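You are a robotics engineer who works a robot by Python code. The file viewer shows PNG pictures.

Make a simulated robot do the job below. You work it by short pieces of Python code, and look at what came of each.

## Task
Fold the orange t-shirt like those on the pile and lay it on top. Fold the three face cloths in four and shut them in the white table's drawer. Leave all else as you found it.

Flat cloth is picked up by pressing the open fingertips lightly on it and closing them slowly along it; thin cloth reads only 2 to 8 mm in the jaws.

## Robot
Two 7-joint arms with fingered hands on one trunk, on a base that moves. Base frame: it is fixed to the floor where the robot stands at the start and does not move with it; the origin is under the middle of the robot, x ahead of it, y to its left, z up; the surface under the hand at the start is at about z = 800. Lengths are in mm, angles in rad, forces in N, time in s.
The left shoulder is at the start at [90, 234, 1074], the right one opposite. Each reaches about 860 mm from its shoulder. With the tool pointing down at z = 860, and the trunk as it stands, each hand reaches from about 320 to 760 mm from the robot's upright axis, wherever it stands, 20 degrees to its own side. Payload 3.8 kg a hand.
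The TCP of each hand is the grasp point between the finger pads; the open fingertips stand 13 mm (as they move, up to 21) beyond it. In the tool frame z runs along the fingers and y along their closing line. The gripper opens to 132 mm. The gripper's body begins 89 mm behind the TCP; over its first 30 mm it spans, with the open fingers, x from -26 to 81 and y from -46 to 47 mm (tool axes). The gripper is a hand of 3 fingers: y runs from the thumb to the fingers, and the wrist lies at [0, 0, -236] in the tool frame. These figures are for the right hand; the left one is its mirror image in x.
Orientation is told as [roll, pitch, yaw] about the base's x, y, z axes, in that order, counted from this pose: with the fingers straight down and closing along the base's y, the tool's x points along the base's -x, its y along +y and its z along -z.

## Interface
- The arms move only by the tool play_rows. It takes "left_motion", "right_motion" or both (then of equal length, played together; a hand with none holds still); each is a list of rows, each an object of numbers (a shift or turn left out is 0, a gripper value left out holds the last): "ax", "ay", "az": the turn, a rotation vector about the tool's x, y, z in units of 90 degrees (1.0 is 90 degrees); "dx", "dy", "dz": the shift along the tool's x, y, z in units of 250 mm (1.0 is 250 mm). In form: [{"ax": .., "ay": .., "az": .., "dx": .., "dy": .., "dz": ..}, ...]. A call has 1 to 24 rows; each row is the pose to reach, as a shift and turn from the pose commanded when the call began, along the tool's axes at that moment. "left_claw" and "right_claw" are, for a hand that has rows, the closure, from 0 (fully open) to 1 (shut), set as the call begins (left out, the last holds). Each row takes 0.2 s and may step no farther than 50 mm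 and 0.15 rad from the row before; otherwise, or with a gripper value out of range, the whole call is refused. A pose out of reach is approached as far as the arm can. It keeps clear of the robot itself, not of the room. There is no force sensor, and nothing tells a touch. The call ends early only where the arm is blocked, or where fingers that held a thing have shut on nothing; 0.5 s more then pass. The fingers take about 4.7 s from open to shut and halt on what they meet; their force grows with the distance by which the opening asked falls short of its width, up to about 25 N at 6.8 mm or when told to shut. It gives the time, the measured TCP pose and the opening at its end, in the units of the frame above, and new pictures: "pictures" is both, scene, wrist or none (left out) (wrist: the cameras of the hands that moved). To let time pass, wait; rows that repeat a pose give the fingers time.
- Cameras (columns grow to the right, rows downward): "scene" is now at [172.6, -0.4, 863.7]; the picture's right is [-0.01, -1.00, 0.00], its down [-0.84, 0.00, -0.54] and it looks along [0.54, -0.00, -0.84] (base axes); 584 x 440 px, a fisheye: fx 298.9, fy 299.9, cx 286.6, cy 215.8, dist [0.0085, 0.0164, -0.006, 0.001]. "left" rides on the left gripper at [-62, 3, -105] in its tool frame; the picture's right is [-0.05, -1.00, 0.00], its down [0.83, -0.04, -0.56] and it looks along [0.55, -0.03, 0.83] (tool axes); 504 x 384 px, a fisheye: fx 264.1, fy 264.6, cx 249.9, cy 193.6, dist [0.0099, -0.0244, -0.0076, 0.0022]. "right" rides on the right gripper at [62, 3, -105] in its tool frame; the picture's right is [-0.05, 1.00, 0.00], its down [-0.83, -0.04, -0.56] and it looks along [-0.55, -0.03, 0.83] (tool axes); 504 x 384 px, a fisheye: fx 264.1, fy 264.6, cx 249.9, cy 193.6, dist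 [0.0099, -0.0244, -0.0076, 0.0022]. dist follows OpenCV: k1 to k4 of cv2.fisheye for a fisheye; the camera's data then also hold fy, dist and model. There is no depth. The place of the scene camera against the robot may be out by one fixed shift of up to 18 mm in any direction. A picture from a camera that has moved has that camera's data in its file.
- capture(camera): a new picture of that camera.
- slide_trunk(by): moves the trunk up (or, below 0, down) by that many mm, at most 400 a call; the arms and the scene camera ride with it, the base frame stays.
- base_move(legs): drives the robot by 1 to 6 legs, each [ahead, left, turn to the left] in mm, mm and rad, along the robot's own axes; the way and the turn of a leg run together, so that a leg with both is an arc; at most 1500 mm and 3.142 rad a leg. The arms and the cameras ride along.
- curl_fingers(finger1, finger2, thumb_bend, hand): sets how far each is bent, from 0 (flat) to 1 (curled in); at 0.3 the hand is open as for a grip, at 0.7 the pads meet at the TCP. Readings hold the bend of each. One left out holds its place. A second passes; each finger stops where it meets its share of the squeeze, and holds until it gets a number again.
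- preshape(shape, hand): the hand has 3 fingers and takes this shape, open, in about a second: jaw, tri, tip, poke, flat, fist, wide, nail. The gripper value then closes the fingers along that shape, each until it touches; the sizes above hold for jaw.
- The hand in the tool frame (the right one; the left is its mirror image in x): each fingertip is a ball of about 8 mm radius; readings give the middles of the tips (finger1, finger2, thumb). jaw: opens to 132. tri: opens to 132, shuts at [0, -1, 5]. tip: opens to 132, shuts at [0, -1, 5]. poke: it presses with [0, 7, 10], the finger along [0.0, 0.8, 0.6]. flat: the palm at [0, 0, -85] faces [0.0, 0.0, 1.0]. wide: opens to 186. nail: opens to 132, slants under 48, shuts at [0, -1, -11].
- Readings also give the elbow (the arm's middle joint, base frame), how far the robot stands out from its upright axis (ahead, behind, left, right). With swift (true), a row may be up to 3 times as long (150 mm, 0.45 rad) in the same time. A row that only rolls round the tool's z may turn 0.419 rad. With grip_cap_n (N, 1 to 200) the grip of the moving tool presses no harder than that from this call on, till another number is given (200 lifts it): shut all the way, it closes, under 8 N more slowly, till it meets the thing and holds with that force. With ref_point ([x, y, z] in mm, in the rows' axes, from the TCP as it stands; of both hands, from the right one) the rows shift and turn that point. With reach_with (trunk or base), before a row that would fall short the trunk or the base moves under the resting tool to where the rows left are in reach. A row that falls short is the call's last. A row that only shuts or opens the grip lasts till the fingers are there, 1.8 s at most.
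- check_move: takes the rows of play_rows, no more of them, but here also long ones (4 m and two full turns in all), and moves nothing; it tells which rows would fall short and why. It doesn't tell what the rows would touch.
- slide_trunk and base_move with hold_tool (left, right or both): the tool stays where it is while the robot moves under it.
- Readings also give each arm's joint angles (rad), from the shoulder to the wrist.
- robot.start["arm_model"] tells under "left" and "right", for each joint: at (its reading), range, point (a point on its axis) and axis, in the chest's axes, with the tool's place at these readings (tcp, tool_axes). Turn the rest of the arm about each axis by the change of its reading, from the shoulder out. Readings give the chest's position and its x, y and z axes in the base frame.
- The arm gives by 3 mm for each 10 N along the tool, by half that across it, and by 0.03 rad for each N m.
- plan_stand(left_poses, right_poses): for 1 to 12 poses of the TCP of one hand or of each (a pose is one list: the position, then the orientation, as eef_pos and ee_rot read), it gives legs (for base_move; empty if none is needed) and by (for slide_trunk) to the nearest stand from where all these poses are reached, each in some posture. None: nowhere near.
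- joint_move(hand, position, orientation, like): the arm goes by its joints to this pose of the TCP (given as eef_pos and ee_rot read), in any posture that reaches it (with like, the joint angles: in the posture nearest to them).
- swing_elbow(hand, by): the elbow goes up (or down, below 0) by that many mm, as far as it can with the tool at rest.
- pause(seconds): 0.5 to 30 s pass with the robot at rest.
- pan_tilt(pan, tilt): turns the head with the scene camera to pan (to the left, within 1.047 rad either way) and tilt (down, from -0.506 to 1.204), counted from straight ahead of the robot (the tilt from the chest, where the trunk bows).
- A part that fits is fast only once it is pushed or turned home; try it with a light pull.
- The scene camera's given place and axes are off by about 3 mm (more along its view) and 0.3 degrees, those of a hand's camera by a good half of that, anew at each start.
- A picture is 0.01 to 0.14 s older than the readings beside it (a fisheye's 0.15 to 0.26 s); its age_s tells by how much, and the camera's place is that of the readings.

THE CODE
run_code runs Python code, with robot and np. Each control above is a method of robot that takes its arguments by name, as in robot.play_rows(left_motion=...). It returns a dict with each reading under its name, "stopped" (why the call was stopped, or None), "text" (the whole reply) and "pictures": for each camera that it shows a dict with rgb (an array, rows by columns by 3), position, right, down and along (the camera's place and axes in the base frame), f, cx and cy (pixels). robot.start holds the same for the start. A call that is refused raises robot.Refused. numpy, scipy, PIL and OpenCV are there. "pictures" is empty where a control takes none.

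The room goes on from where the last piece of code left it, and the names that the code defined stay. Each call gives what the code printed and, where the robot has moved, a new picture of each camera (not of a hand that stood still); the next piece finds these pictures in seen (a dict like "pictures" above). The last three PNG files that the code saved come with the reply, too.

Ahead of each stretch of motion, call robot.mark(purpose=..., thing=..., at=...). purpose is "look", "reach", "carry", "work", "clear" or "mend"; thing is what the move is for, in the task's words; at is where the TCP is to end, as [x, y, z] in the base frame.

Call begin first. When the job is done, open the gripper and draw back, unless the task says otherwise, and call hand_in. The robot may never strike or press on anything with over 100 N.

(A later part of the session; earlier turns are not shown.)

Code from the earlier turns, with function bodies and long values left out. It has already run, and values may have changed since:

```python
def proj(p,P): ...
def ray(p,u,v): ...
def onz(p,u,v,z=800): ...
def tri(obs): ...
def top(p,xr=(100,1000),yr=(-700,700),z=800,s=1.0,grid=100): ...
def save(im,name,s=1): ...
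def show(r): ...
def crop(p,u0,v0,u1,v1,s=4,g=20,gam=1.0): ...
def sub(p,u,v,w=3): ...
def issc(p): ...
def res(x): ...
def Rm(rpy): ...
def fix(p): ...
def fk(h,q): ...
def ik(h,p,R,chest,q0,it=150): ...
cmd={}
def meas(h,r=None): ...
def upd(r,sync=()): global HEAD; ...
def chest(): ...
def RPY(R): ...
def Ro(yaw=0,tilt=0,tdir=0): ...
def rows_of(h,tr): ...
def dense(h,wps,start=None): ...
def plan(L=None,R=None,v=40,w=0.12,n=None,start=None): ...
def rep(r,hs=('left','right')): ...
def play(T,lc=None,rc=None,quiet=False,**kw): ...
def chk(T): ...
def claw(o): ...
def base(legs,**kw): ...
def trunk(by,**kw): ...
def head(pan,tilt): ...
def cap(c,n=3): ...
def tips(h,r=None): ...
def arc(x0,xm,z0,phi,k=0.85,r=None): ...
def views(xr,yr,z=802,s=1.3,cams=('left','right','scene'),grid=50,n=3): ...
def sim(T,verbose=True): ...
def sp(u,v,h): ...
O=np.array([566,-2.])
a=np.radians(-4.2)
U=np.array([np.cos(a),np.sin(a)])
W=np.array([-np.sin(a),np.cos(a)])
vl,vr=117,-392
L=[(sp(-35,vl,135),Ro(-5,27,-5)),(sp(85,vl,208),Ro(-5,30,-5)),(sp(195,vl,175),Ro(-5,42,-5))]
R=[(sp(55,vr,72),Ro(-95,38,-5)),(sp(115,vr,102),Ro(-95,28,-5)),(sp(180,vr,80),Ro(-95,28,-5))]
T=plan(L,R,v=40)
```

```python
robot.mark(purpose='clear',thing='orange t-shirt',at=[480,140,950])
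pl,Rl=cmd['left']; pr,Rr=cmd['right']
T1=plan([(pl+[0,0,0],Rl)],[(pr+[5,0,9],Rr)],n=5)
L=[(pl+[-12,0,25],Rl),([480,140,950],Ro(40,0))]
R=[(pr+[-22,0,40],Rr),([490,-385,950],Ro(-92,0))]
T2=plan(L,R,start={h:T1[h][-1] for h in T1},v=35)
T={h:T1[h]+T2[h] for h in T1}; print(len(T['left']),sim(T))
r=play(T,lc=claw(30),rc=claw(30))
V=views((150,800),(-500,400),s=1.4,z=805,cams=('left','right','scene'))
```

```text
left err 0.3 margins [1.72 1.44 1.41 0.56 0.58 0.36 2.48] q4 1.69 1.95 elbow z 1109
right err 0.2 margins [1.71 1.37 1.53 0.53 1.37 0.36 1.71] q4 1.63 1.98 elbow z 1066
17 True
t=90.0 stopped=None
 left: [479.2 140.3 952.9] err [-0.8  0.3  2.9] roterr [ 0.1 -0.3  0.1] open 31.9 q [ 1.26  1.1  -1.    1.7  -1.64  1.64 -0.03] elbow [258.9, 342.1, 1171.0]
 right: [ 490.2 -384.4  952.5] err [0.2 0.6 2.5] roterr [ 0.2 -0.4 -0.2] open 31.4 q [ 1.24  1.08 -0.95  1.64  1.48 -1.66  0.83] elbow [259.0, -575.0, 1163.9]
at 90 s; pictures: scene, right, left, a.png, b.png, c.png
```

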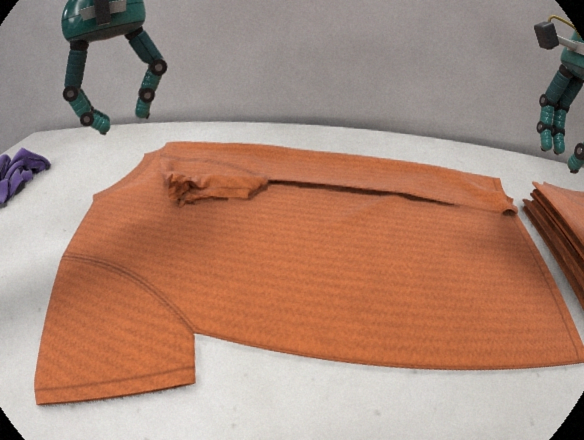

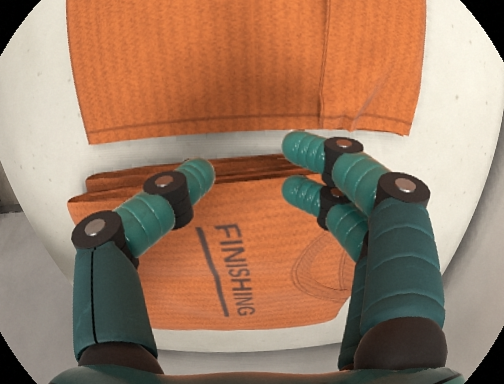

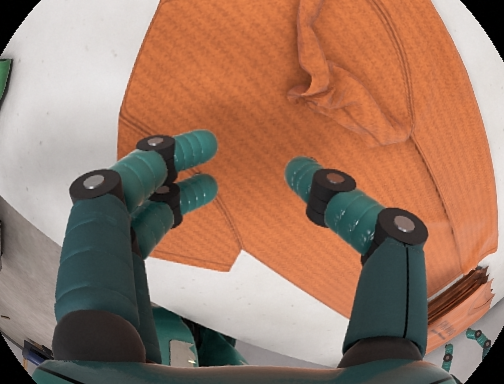

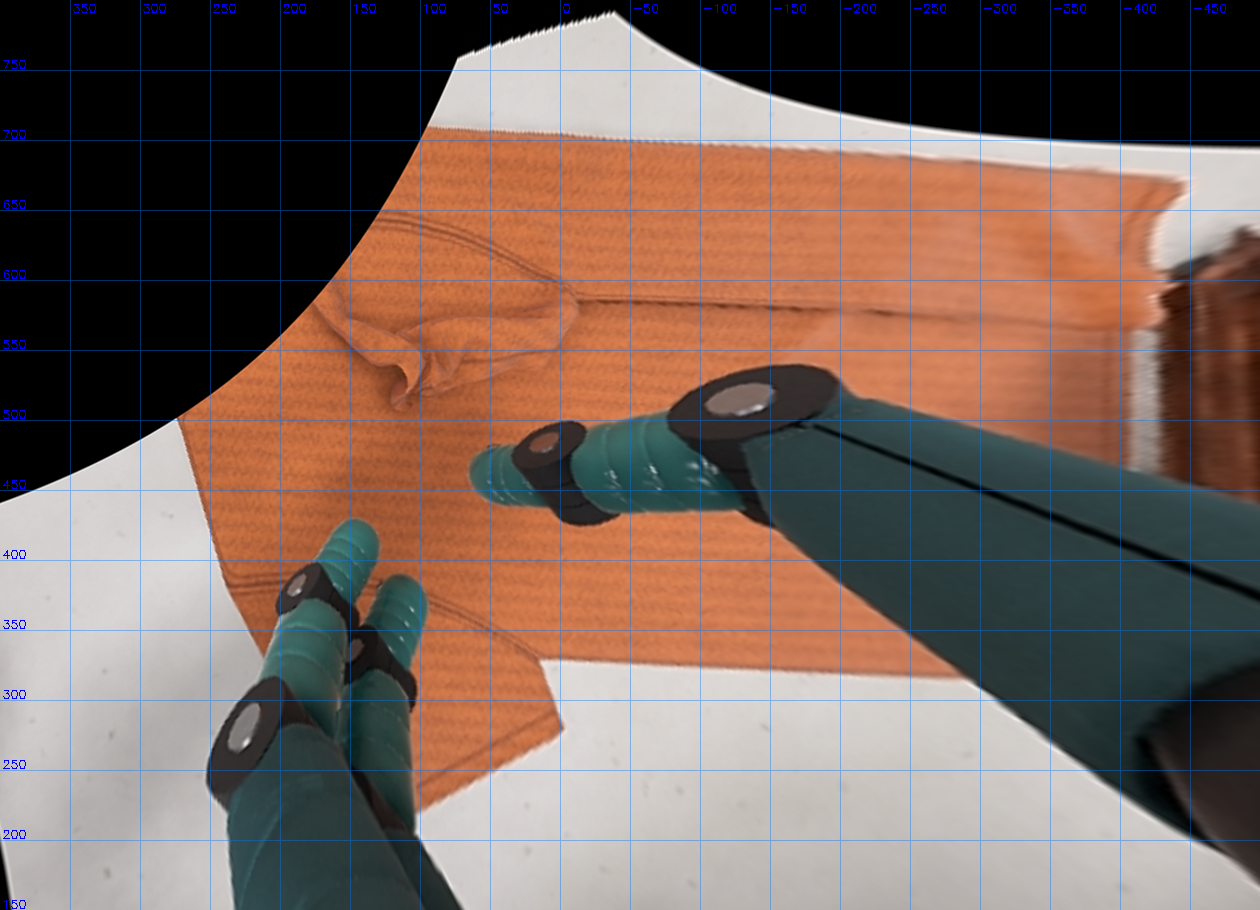

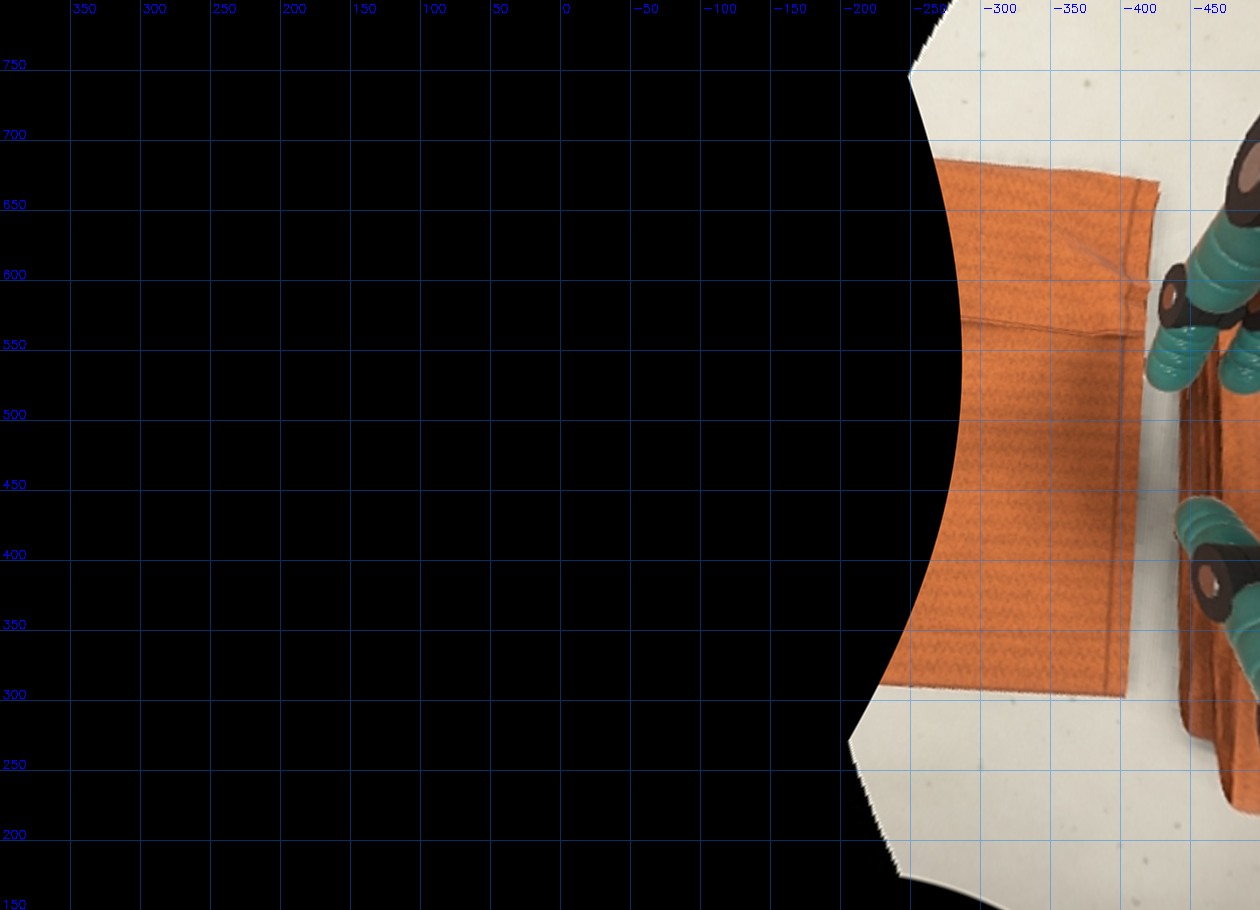

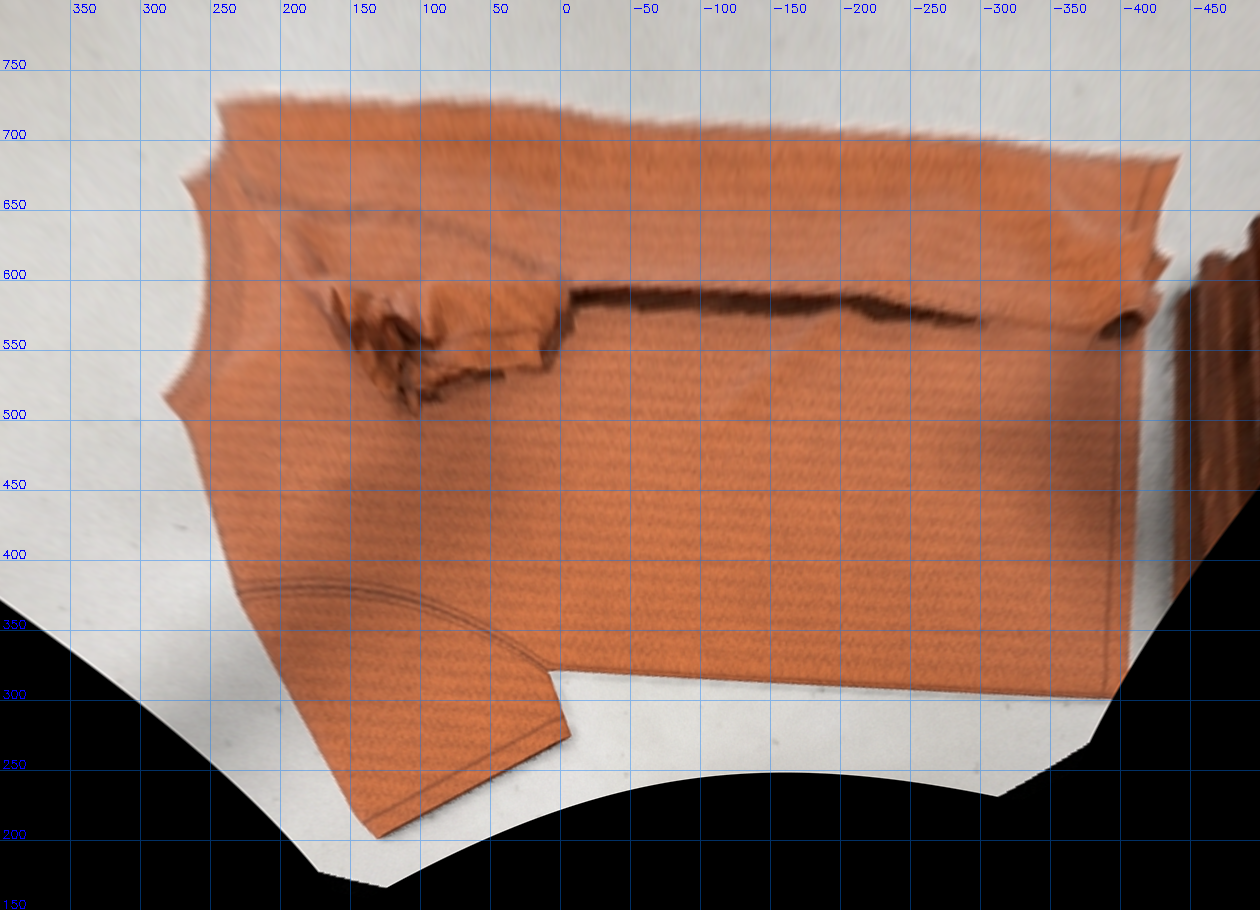

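```python
robot.mark(purpose='reach',thing='orange t-shirt, near sleeve tip and near hem corner',at=[241,128,815])
RL=Ro(-93,0); RR=Ro(-93,0)
T=plan(L=[([300,132,910],Ro(-70,0)),([241,128,848],RL)],R=[([370,-385,900],RR),([329,-385,848],RR)],w=0.14)
print(len(T['left']),sim(T)); chk(T)
```

```text
left err 2.4 margins [1.45 1.18 1.49 0.02 0.73 0.02 0.9 ] q4 1.69 2.49 elbow z 978
right err 0.3 margins [1.73 1.27 1.56 0.29 1.37 0.35 1.83] q4 1.64 2.22 elbow z 1134
21 False
every row is in reach
left fingertips at the last pose, as now bent (base frame): [[263.0, 115.0, 845.0], [264.0, 139.0, 845.0], [215.0, 129.0, 846.0]]
right fingertips at the last pose, as now bent (base frame): [[354.0, -373.0, 845.0], [354.0, -397.0, 845.0], [305.0, -383.0, 845.0]]
at 90 s; pictures: scene
```

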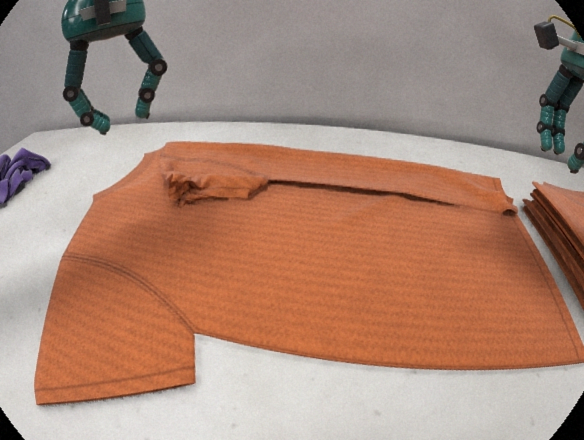

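```python
base([[-50,0,0]])
T=plan(L=[([300,132,910],Ro(-70,0)),([241,128,848],RL)],R=[([370,-385,900],RR),([329,-385,848],RR)],w=0.14)
ok=sim(T); print(len(T['left']),ok)
if ok:
    r=play(T,lc=claw(30),rc=claw(30))
    V={c:cap(c) for c in ('left','right','scene')}
    save(np.hstack([top(V['left'],xr=(150,350),yr=(30,230),z=803,s=3,grid=20),top(V['right'],xr=(240,440),yr=(-480,-280),z=803,s=3,grid=20)]),'a.png'); print(tips('left'),tips('right'))
```

```text
stopped:None | time:91.5 | left_eef_pos:[431.0, 140.3, 952.0] | left_ee_rot:[0.0, -0.005, 0.698] | left_opening:31.9 | right_eef_pos:[442.2, -384.5, 952.2] | right_ee_rot:[0.007, 0.003, -1.609] | right_opening:31.4 | robot x, y, heading:[-48.1, -117.0, 0.0] | chest position:[-65.8, -117.2, 1183.2] | trunk travel left (down, up):[-481.0, 0.0]
left err 0.3 margins [1.7  1.25 1.42 0.14 0.96 0.37 1.1 ] q4 1.7 2.37 elbow z 1145
right err 0.2 margins [1.72 1.35 1.56 0.46 1.38 0.35 1.93] q4 1.64 2.05 elbow z 1127
21 True
t=96.1 stopped=None
 left: [239.3 128.  848.1] err [-1.7  0.   0.1] roterr [-0.  -0.2 -0.1] open 31.9 q [ 0.93  1.31 -1.12  2.38 -1.91  1.41 -1.91] elbow [131.0, 400.9, 1142.0]
 right: [ 327.9 -385.1  848.5] err [-1.1 -0.1  0.5] roterr [-0.  -0.1  0.2] open 31.4 q [ 0.94  1.21 -1.    2.05  1.31 -1.46  1.06] elbow [147.9, -621.0, 1123.9]
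[[262.124 114.544 843.394]
 [262.919 138.436 843.392]
 [213.985 129.974 844.298]] [[ 350.573 -373.98   843.244]
 [ 351.695 -398.462  843.049]
 [ 302.918 -384.295  844.55 ]]
at 96 s; pictures: scene, right, left, a.png
```

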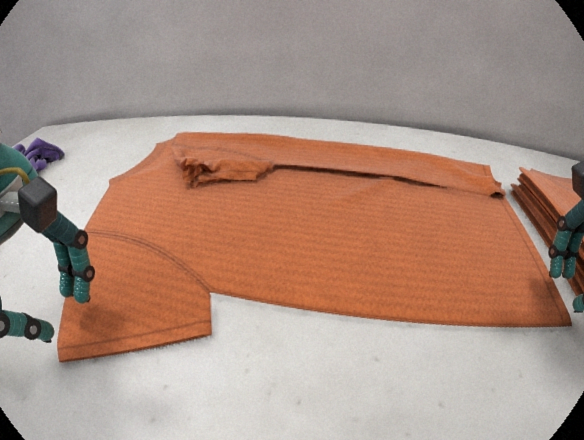

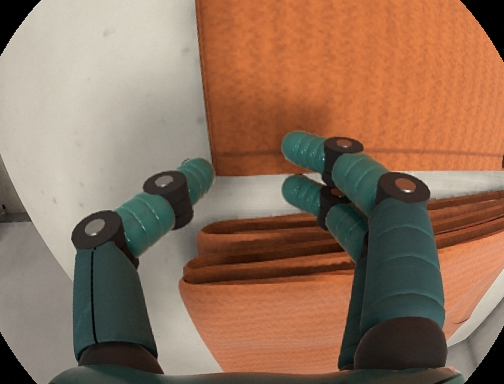

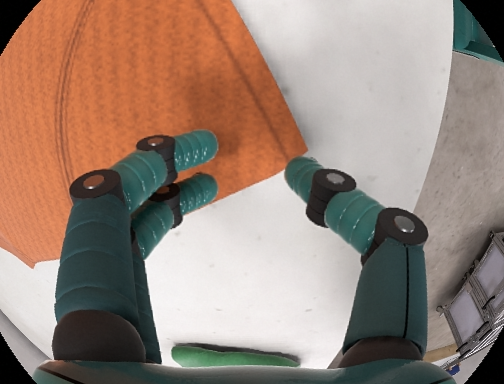

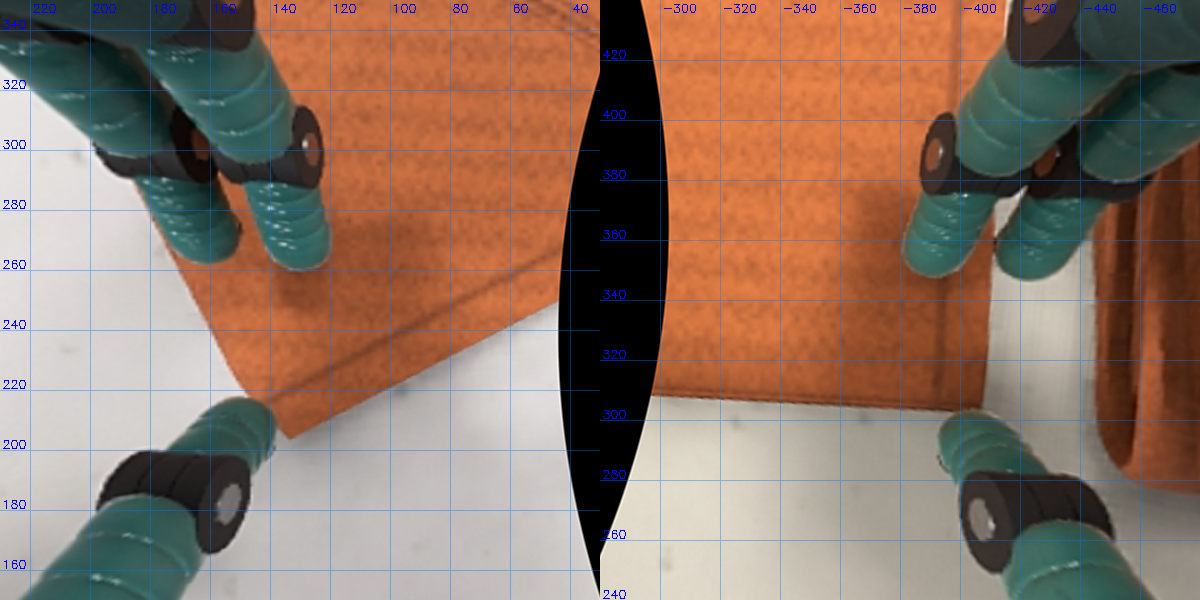

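```python
def pinch(P,o0,press=2.0,keep='fingers',z0=None,cap_n=None,verbose=True):
    "P: hand -> (xyz, R). Touch down, even out the pressure, close with one side of the hand staying put."
    e0={h:meas(h)[0][2]-cmd[h][0][2] for h in P}
    kw={('L' if h=='left' else 'R'):[(np.array(p,float),R)] for h,(p,R) in P.items()}
    r=play(plan(v=14,**kw),quiet=True)
    d={h:meas(h)[0][2]-cmd[h][0][2]-e0[h] for h in P}
    print('pressed by',d,{h:tips(h)[:,2] for h in P})
    T={}; n=int(np.ceil(o0/5.6))+2
    for h,(p,R) in P.items():
        dz=d[h]-press if d[h]>0.6 else -press-1.0
        k=keep[h] if isinstance(keep,dict) else keep
        sgn={'fingers':1,'thumb':-1,None:0}[k]; y=R[:,1]*[1,1,0]
        T[h]=[(np.array(p,float)+[0,0,dz]+sgn*y*min(o0,5.6*i)/2,R) for i in range(1,n+1)]
    r=play(T,lc=1 if 'left' in P else None,rc=1 if 'right' in P else None)
    for h in P: print(h,r[h+'_fingertips'])
    return r
robot.mark(purpose='work',thing='orange t-shirt: pinch and fold the near side over',at=[640,105,832])
RL=Ro(-93,1,0); RR=Ro(-93,1,0)
r=pinch(dict(left=([241,128,813.5],RL),right=([332,-388,813.5],RR)),31)
```

```text
pressed by {'left': np.float64(1.6000000000000227), 'right': np.float64(2.299999999999841)} {'left': array([810.823, 810.861, 811.058]), 'right': array([811.634, 811.517, 811.925])}
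t=99.7 stopped=None
 left: [255.5 127.4 813.6] err [-0.976  0.211  0.5  ] roterr [ 0.1 -0.1 -0.1] open 0.0 q [ 0.91  1.25 -1.18  2.29 -2.    1.36 -1.93] elbow [138.0, 394.0, 1123.0]
 right: [ 347.7 -388.5  817.1] err [0.224 0.311 3.3  ] roterr [ 0.1 -0.   0.2] open 0.0 q [ 0.91  1.16 -1.02  1.95  1.25 -1.41  1.01] elbow [153.0, -613.0, 1106.0]
left [[-12.1, 1.2, 2.2], [11.7, 1.3, 1.8], [-0.1, 0.9, -0.6]]
right [[12.7, 4.9, 5.0], [-11.6, 4.0, 4.3], [0.5, -10.0, 4.4]]
at 100 s; pictures: scene, right, left
```

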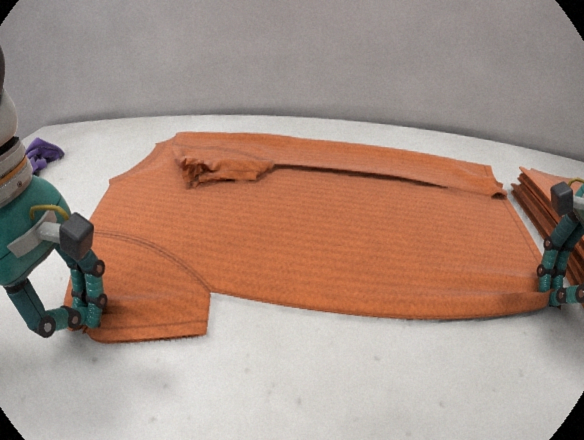

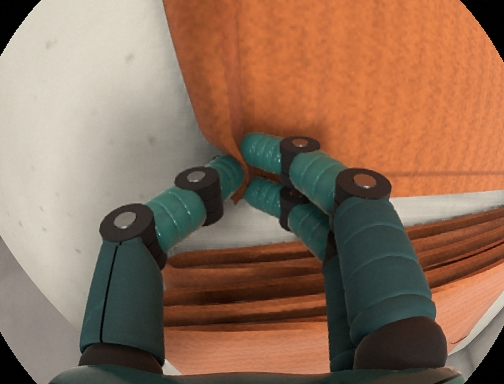

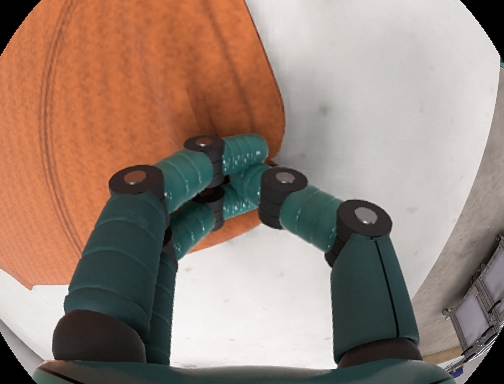

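```python
V={c:cap(c,6) for c in ('left','right','scene')}
save(crop(V['left'],150,60,350,280,4,gam=0.8),'a.png')
save(np.hstack([crop(V['scene'],20,260,230,370,4,gam=0.7),crop(V['right'],180,110,300,220,4,gam=0.7)]),'b.png')
```

```text
at 100 s; pictures: a.png, b.png
```

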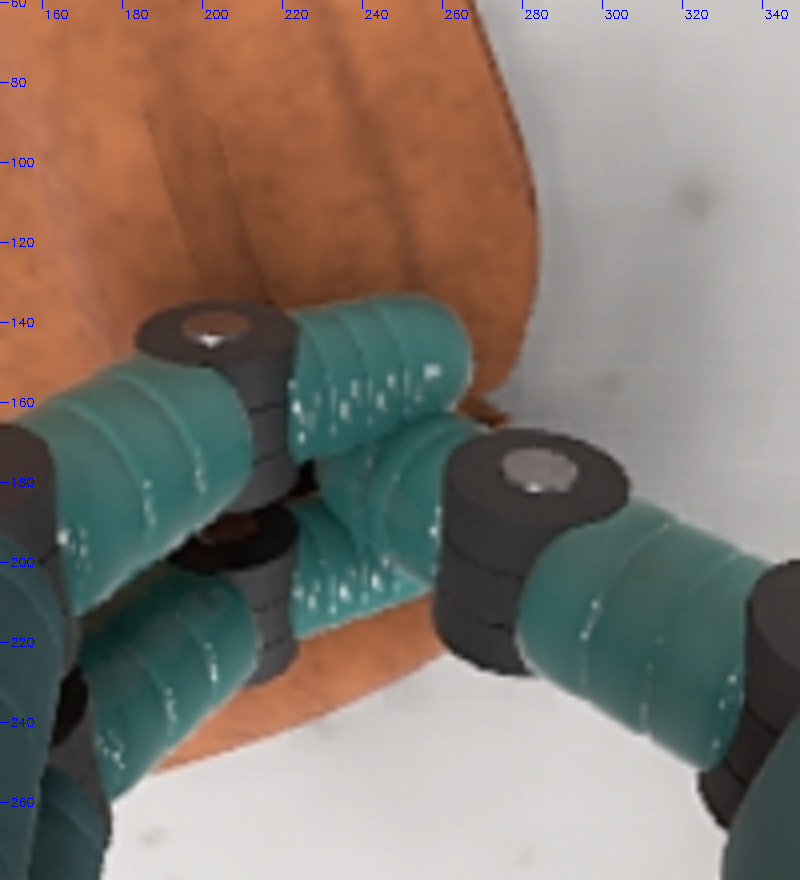

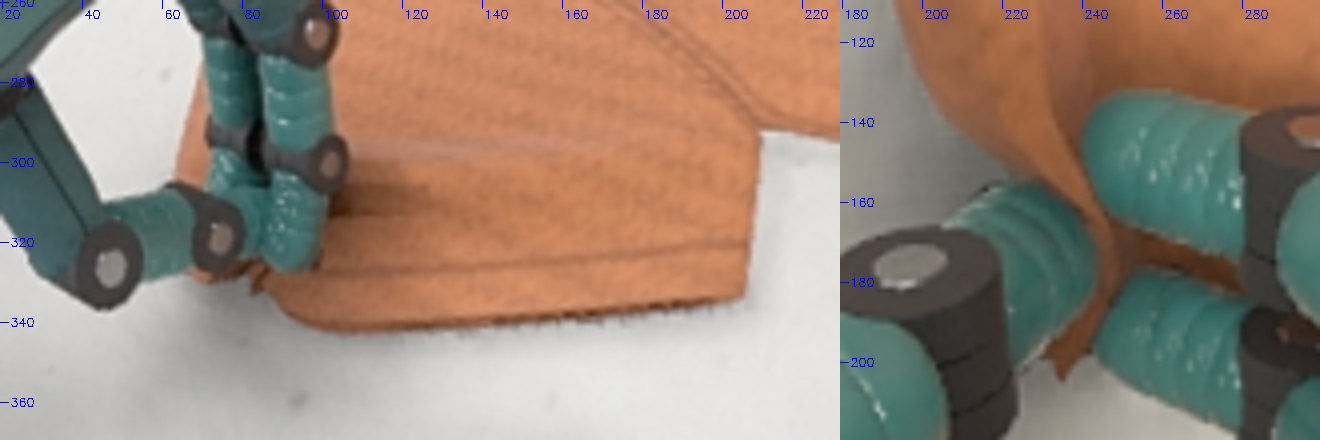

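```python
robot.mark(purpose='mend',thing='orange t-shirt: pinch the near sleeve tip again',at=[275,124,813])
T=plan(L=[([256,128,830],RL),([268,125,846],RL)],n=9)
r=play(T,lc=claw(44))
V={c:cap(c,4) for c in ('left','scene')}
save(top(V['left'],xr=(170,370),yr=(0,230),z=805,s=4,grid=20),'a.png'); save(crop(V['scene'],20,240,230,370,5,gam=0.7),'b.png'); print(tips('left'))
```

```text
t=102.3 stopped=None
 left: [267.2 125.3 846.3] err [-0.8  0.3  0.3] roterr [ 0.1 -0.1  0. ] open 44.2 q [ 0.98  1.27 -1.13  2.3  -1.9   1.4  -1.94] elbow [144.1, 393.1, 1140.0]
[[296.431 112.065 842.244]
 [297.88  135.623 841.395]
 [236.105 126.633 841.907]]
at 102 s; pictures: scene, left, a.png, b.png
```

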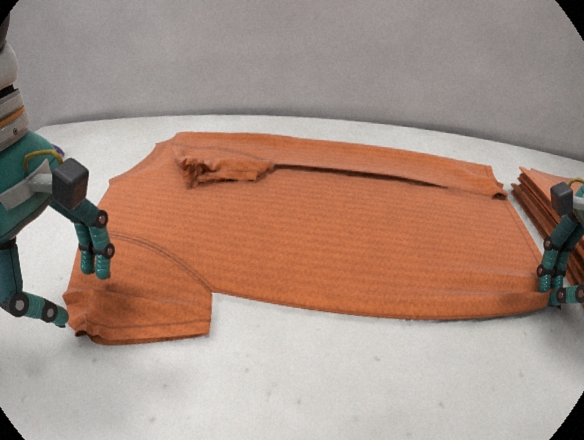

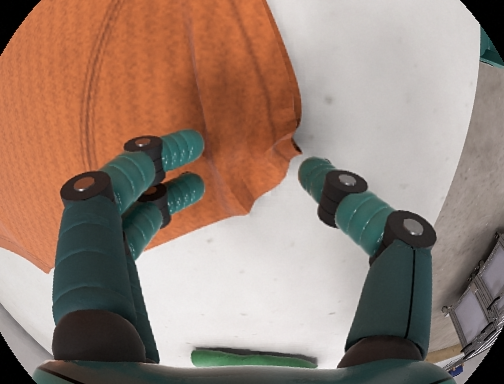

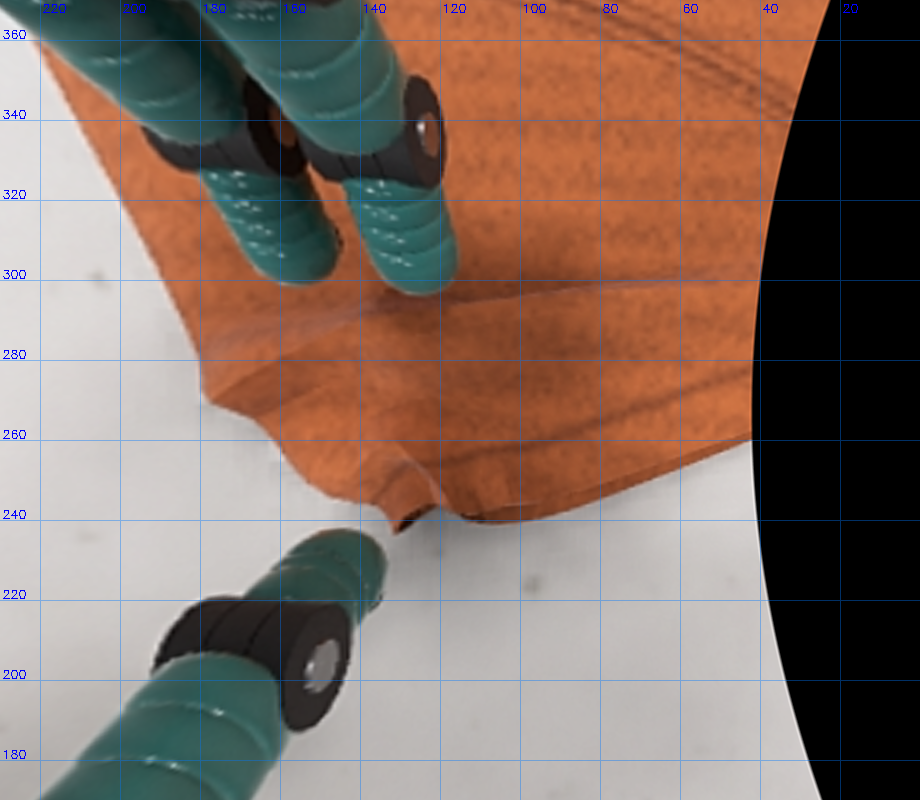

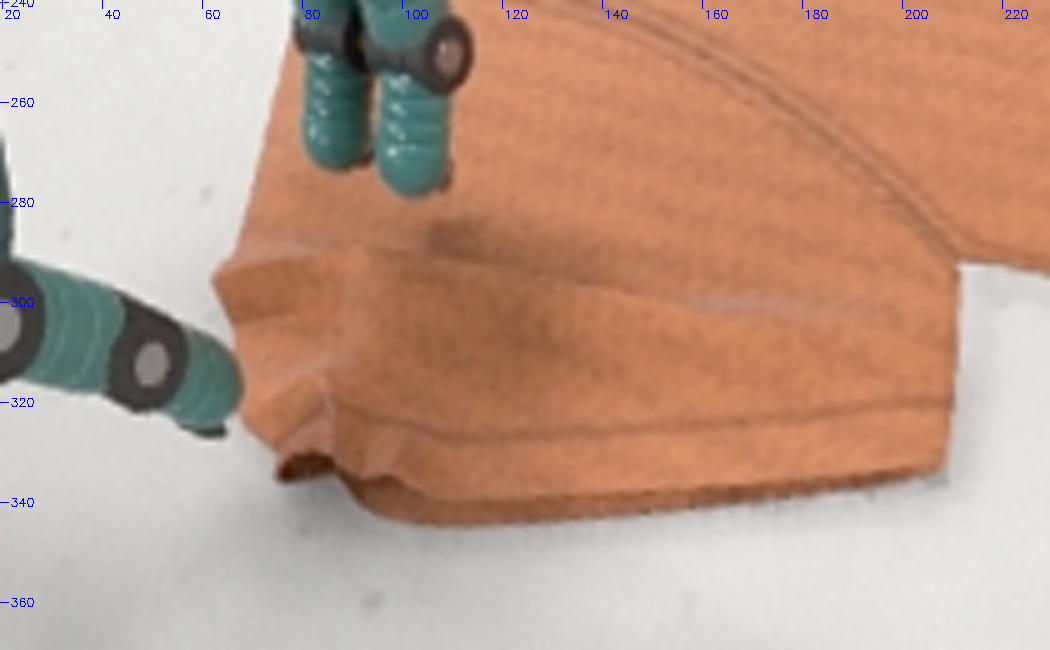

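```python
r=pinch(dict(left=([279,129,812],RL)),44,press=3.0)
```

```text
pressed by {'left': np.float64(3.0000000000001137)} {'left': array([811.154, 810.304, 810.897])}
t=105.8 stopped=None
 left: [300.3 127.6 815.4] err [-0.667 -0.249  3.4  ] roterr [-0.1 -0.  -0.1] open 1.1 q [ 0.96  1.2  -1.16  2.13 -1.93  1.36 -2.04] elbow [155.0, 382.0, 1120.9]
left [[-11.6, 1.5, 5.9], [12.2, 3.7, 4.8], [-0.1, -13.9, 3.9]]
at 106 s; pictures: scene, left
```

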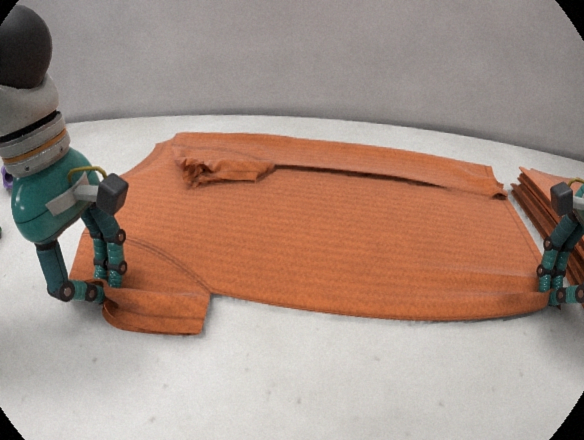

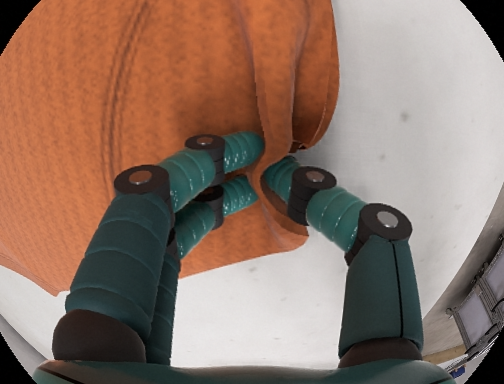

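```python
robot.mark(purpose='work',thing='orange t-shirt: fold the near side over',at=[574,116,845])
L=[([312,127,858],RL),([352,125,910],RL),([418,123,940],RL)]
R=[([351,-388,832],RR),([362,-389,850],RR),([381,-390,863],Ro(-93,5,180))]
T=plan(L,R,v=25); print(sim(T)); r=play(T)
base([[45,0,0]])
```

```text
left err 0.2 margins [1.69 1.33 1.41 0.37 0.94 0.42 0.73] q4 1.77 2.15 elbow z 1123
right err 0.3 margins [1.91 1.4  1.55 0.56 1.44 0.44 1.99] q4 1.76 1.96 elbow z 1106
True
t=108.4 stopped=None
 left: [417.2 122.4 941.3] err [-0.8 -0.6  1.3] roterr [-0.1 -0.2  0. ] open 0.0 q [ 1.26  1.1  -1.04  1.77 -1.65  1.58 -2.27] elbow [209.0, 343.1, 1171.0]
 right: [ 380.2 -389.7  863. ] err [-0.8  0.3 -0. ] roterr [-0.   0.1 -0. ] open 0.0 q [ 1.06  1.1  -1.    1.76  1.43 -1.56  0.9 ] elbow [183.0, -592.9, 1126.2]
stopped:None | time:110.1 | left_eef_pos:[460.7, 122.6, 941.7] | left_ee_rot:[0.024, 0.0, -1.621] | left_opening:0.0 | right_eef_pos:[424.1, -389.8, 864.1] | right_ee_rot:[-0.085, -0.007, -1.622] | right_opening:0.0 | robot x, y, heading:[-4.1, -119.5, -0.003] | chest position:[-23.9, -117.3, 1183.8] | trunk travel left (down, up):[-482.0, 0.0]
at 110 s; pictures: scene, right, left
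```

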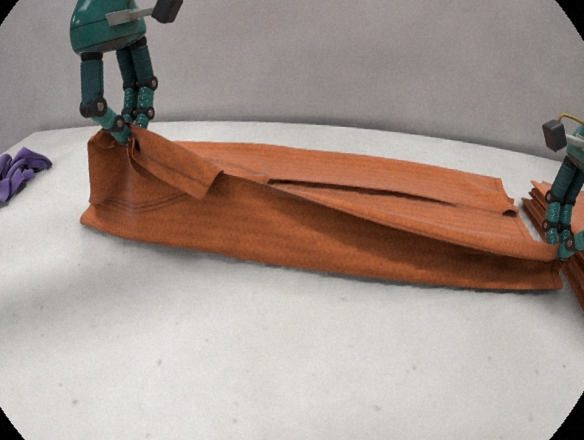

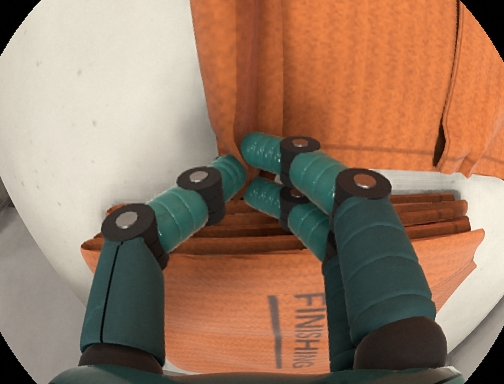

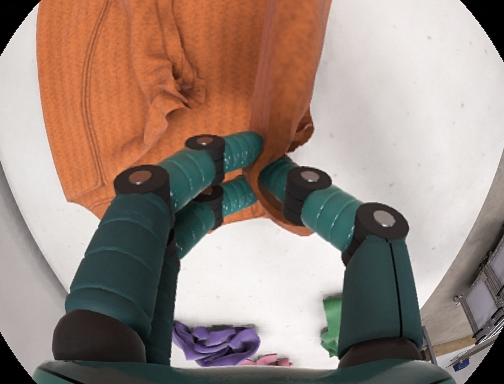

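```python
L=[([515,119,918],Ro(-93,0)),([552,117,880],Ro(-93,0)),([568,116,846],Ro(-93,0))]
R=[([436,-391,853],Ro(-93,14,180)),([446,-392,840],Ro(-93,22,180)),([451,-392,829],Ro(-93,28,180))]
T=plan(L,R,v=22); print(sim(T)); r=play(T)
V=views((300,800),(-500,400),s=1.4,z=808,cams=('left','right','scene'))
```

```text
left err 0.2 margins [1.66 1.15 1.43 0.77 1.11 0.42 0.39] q4 1.09 1.74 elbow z 1123
right err 0.1 margins [1.77 1.17 1.45 0.77 1.28 0.19 2.11] q4 1.03 1.74 elbow z 1100
True
t=114.1 stopped=None
 left: [569.1 115.8 844.8] err [ 1.1 -0.2 -1.2] roterr [ 0.2 -0.2  0.1] open 0.0 q [ 1.29  0.75 -1.14  1.09 -1.76  1.45 -2.61] elbow [305.8, 252.2, 1122.9]
 right: [ 452.2 -391.8  828.8] err [ 1.2  0.2 -0.2] roterr [-0.2 -0.3 -0.1] open 0.0 q [ 1.19  0.77 -1.1   1.04  1.57 -1.82  0.55] elbow [291.1, -501.8, 1098.2]
at 114 s; pictures: scene, right, left, a.png, b.png, c.png
```

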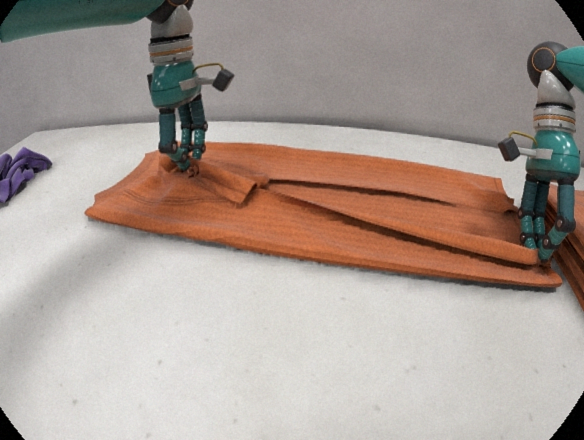

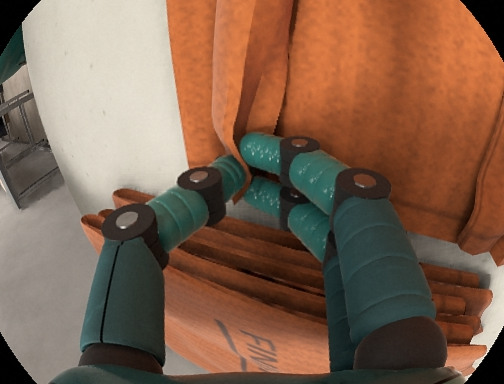

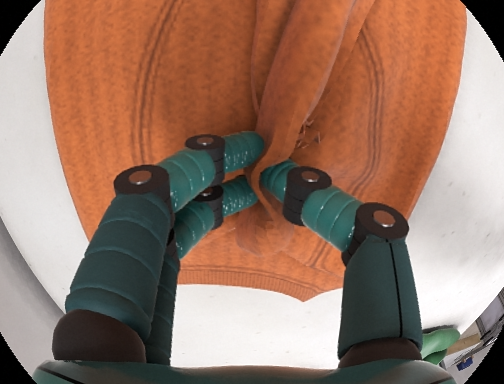

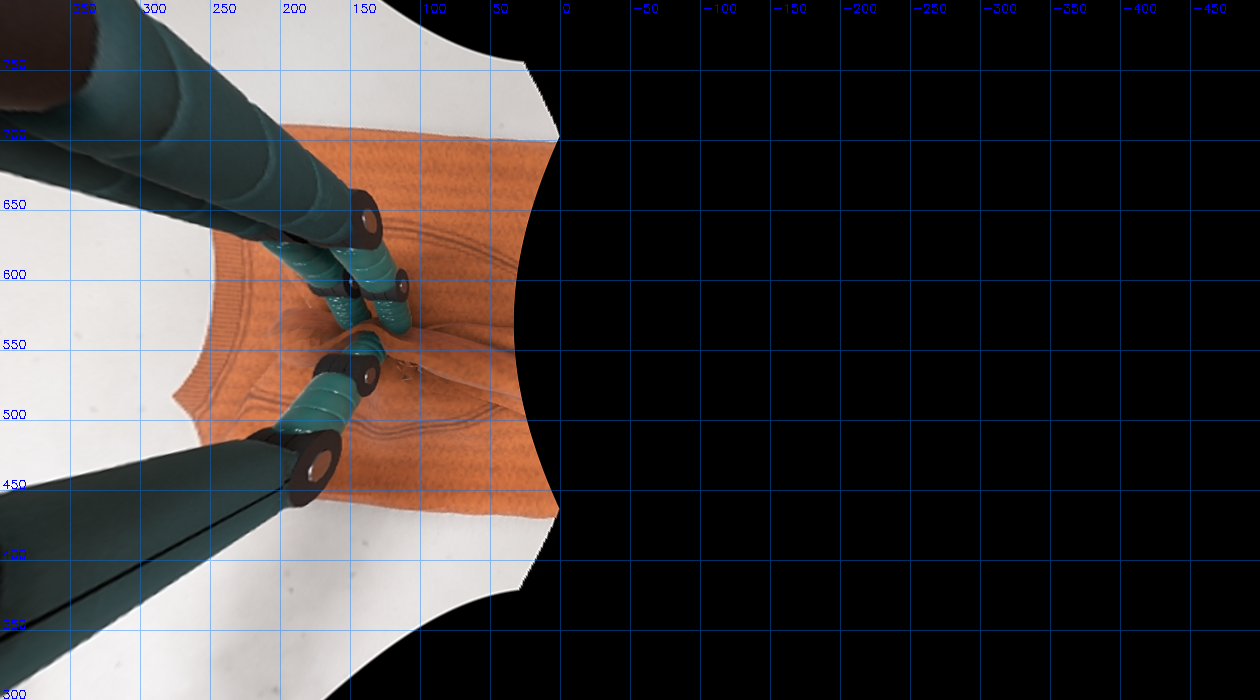

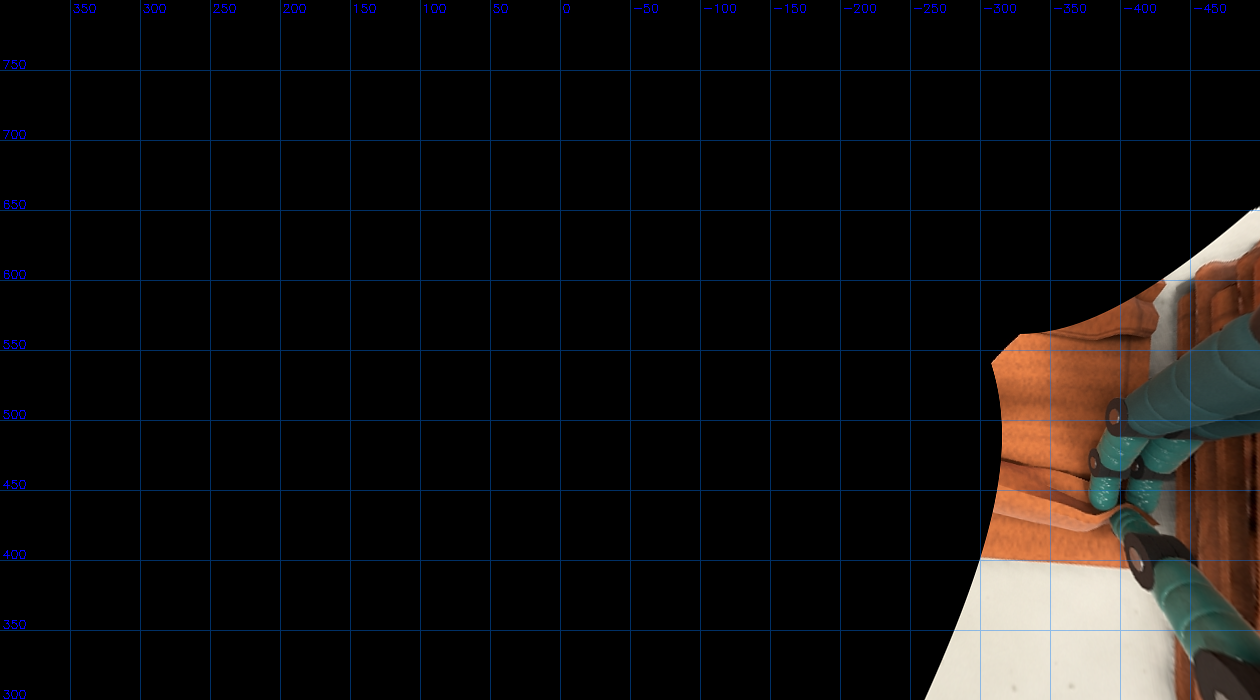

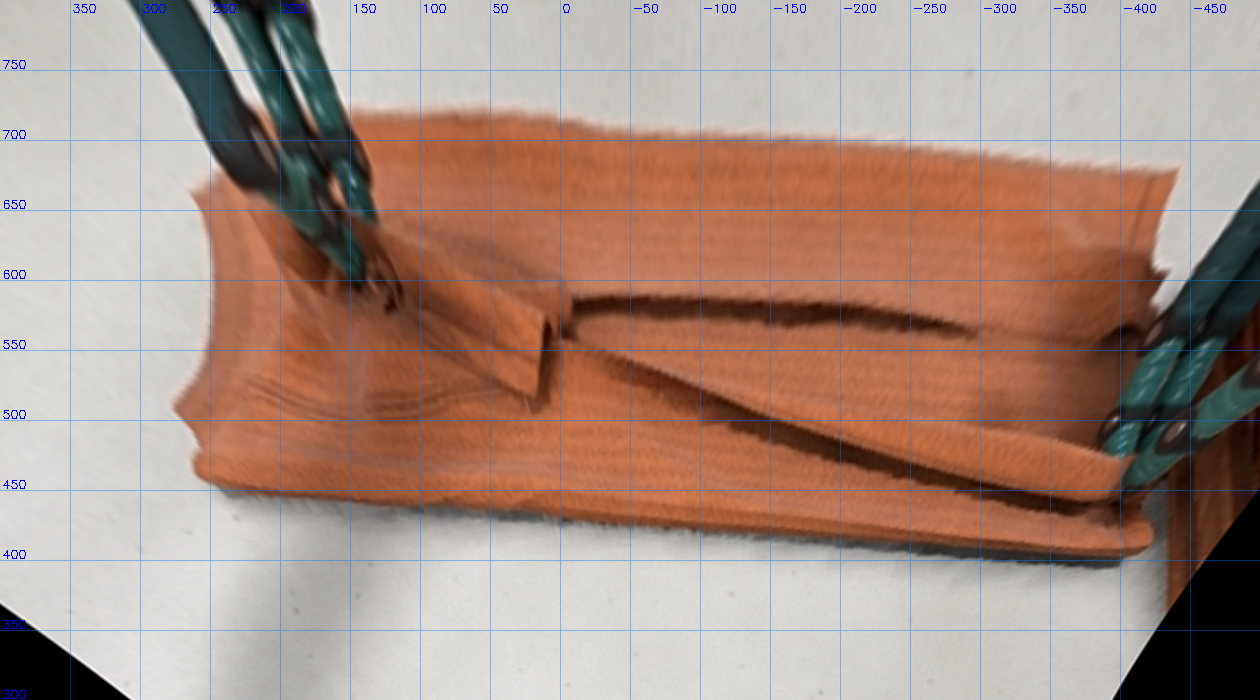

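```python
robot.mark(purpose='clear',thing='orange t-shirt',at=[560,116,950])
pl,Rl=cmd['left']; pr,Rr=cmd['right']
T1=plan([(pl+[4,0,-3],Rl)],[(pr+[8,0,5],Rr)],n=6)
L=[(pl+[8,0,25],Rl),([560,110,950],Ro(-60,0))]
R=[(pr+[22,0,30],Ro(-93,22,180)),([490,-380,950],Ro(-92,0))]
T2=plan(L,R,start={h:T1[h][-1] for h in T1},v=35)
T={h:T1[h]+T2[h] for h in T1}; print(len(T['left']),sim(T))
r=play(T,lc=claw(36),rc=claw(36))
V=views((300,800),(-500,400),s=1.4,z=808,cams=('left','right','scene'))
```

```text
left err 0.3 margins [1.56 1.14 1.42 1.03 1.11 0.37 0.37] q4 1.06 1.23 elbow z 1122
right err 0.3 margins [1.71 1.15 1.46 0.91 1.29 0.17 2.18] q4 0.99 1.61 elbow z 1098
14 True
t=118.2 stopped=None
 left: [560.9 110.2 949.4] err [ 0.9  0.2 -0.6] roterr [-0.2 -0.1 -0.1] open 35.6 q [ 1.4   0.84 -1.07  1.23 -1.68  1.62 -1.96] elbow [306.1, 269.0, 1170.9]
 right: [ 490.4 -380.5  949. ] err [ 0.4 -0.5 -1. ] roterr [ 0.   0.1 -0.1] open 34.7 q [ 1.25  1.05 -0.97  1.6   1.48 -1.66  0.82] elbow [259.8, -568.9, 1162.9]
at 118 s; pictures: scene, right, left, a.png, b.png, c.png
```

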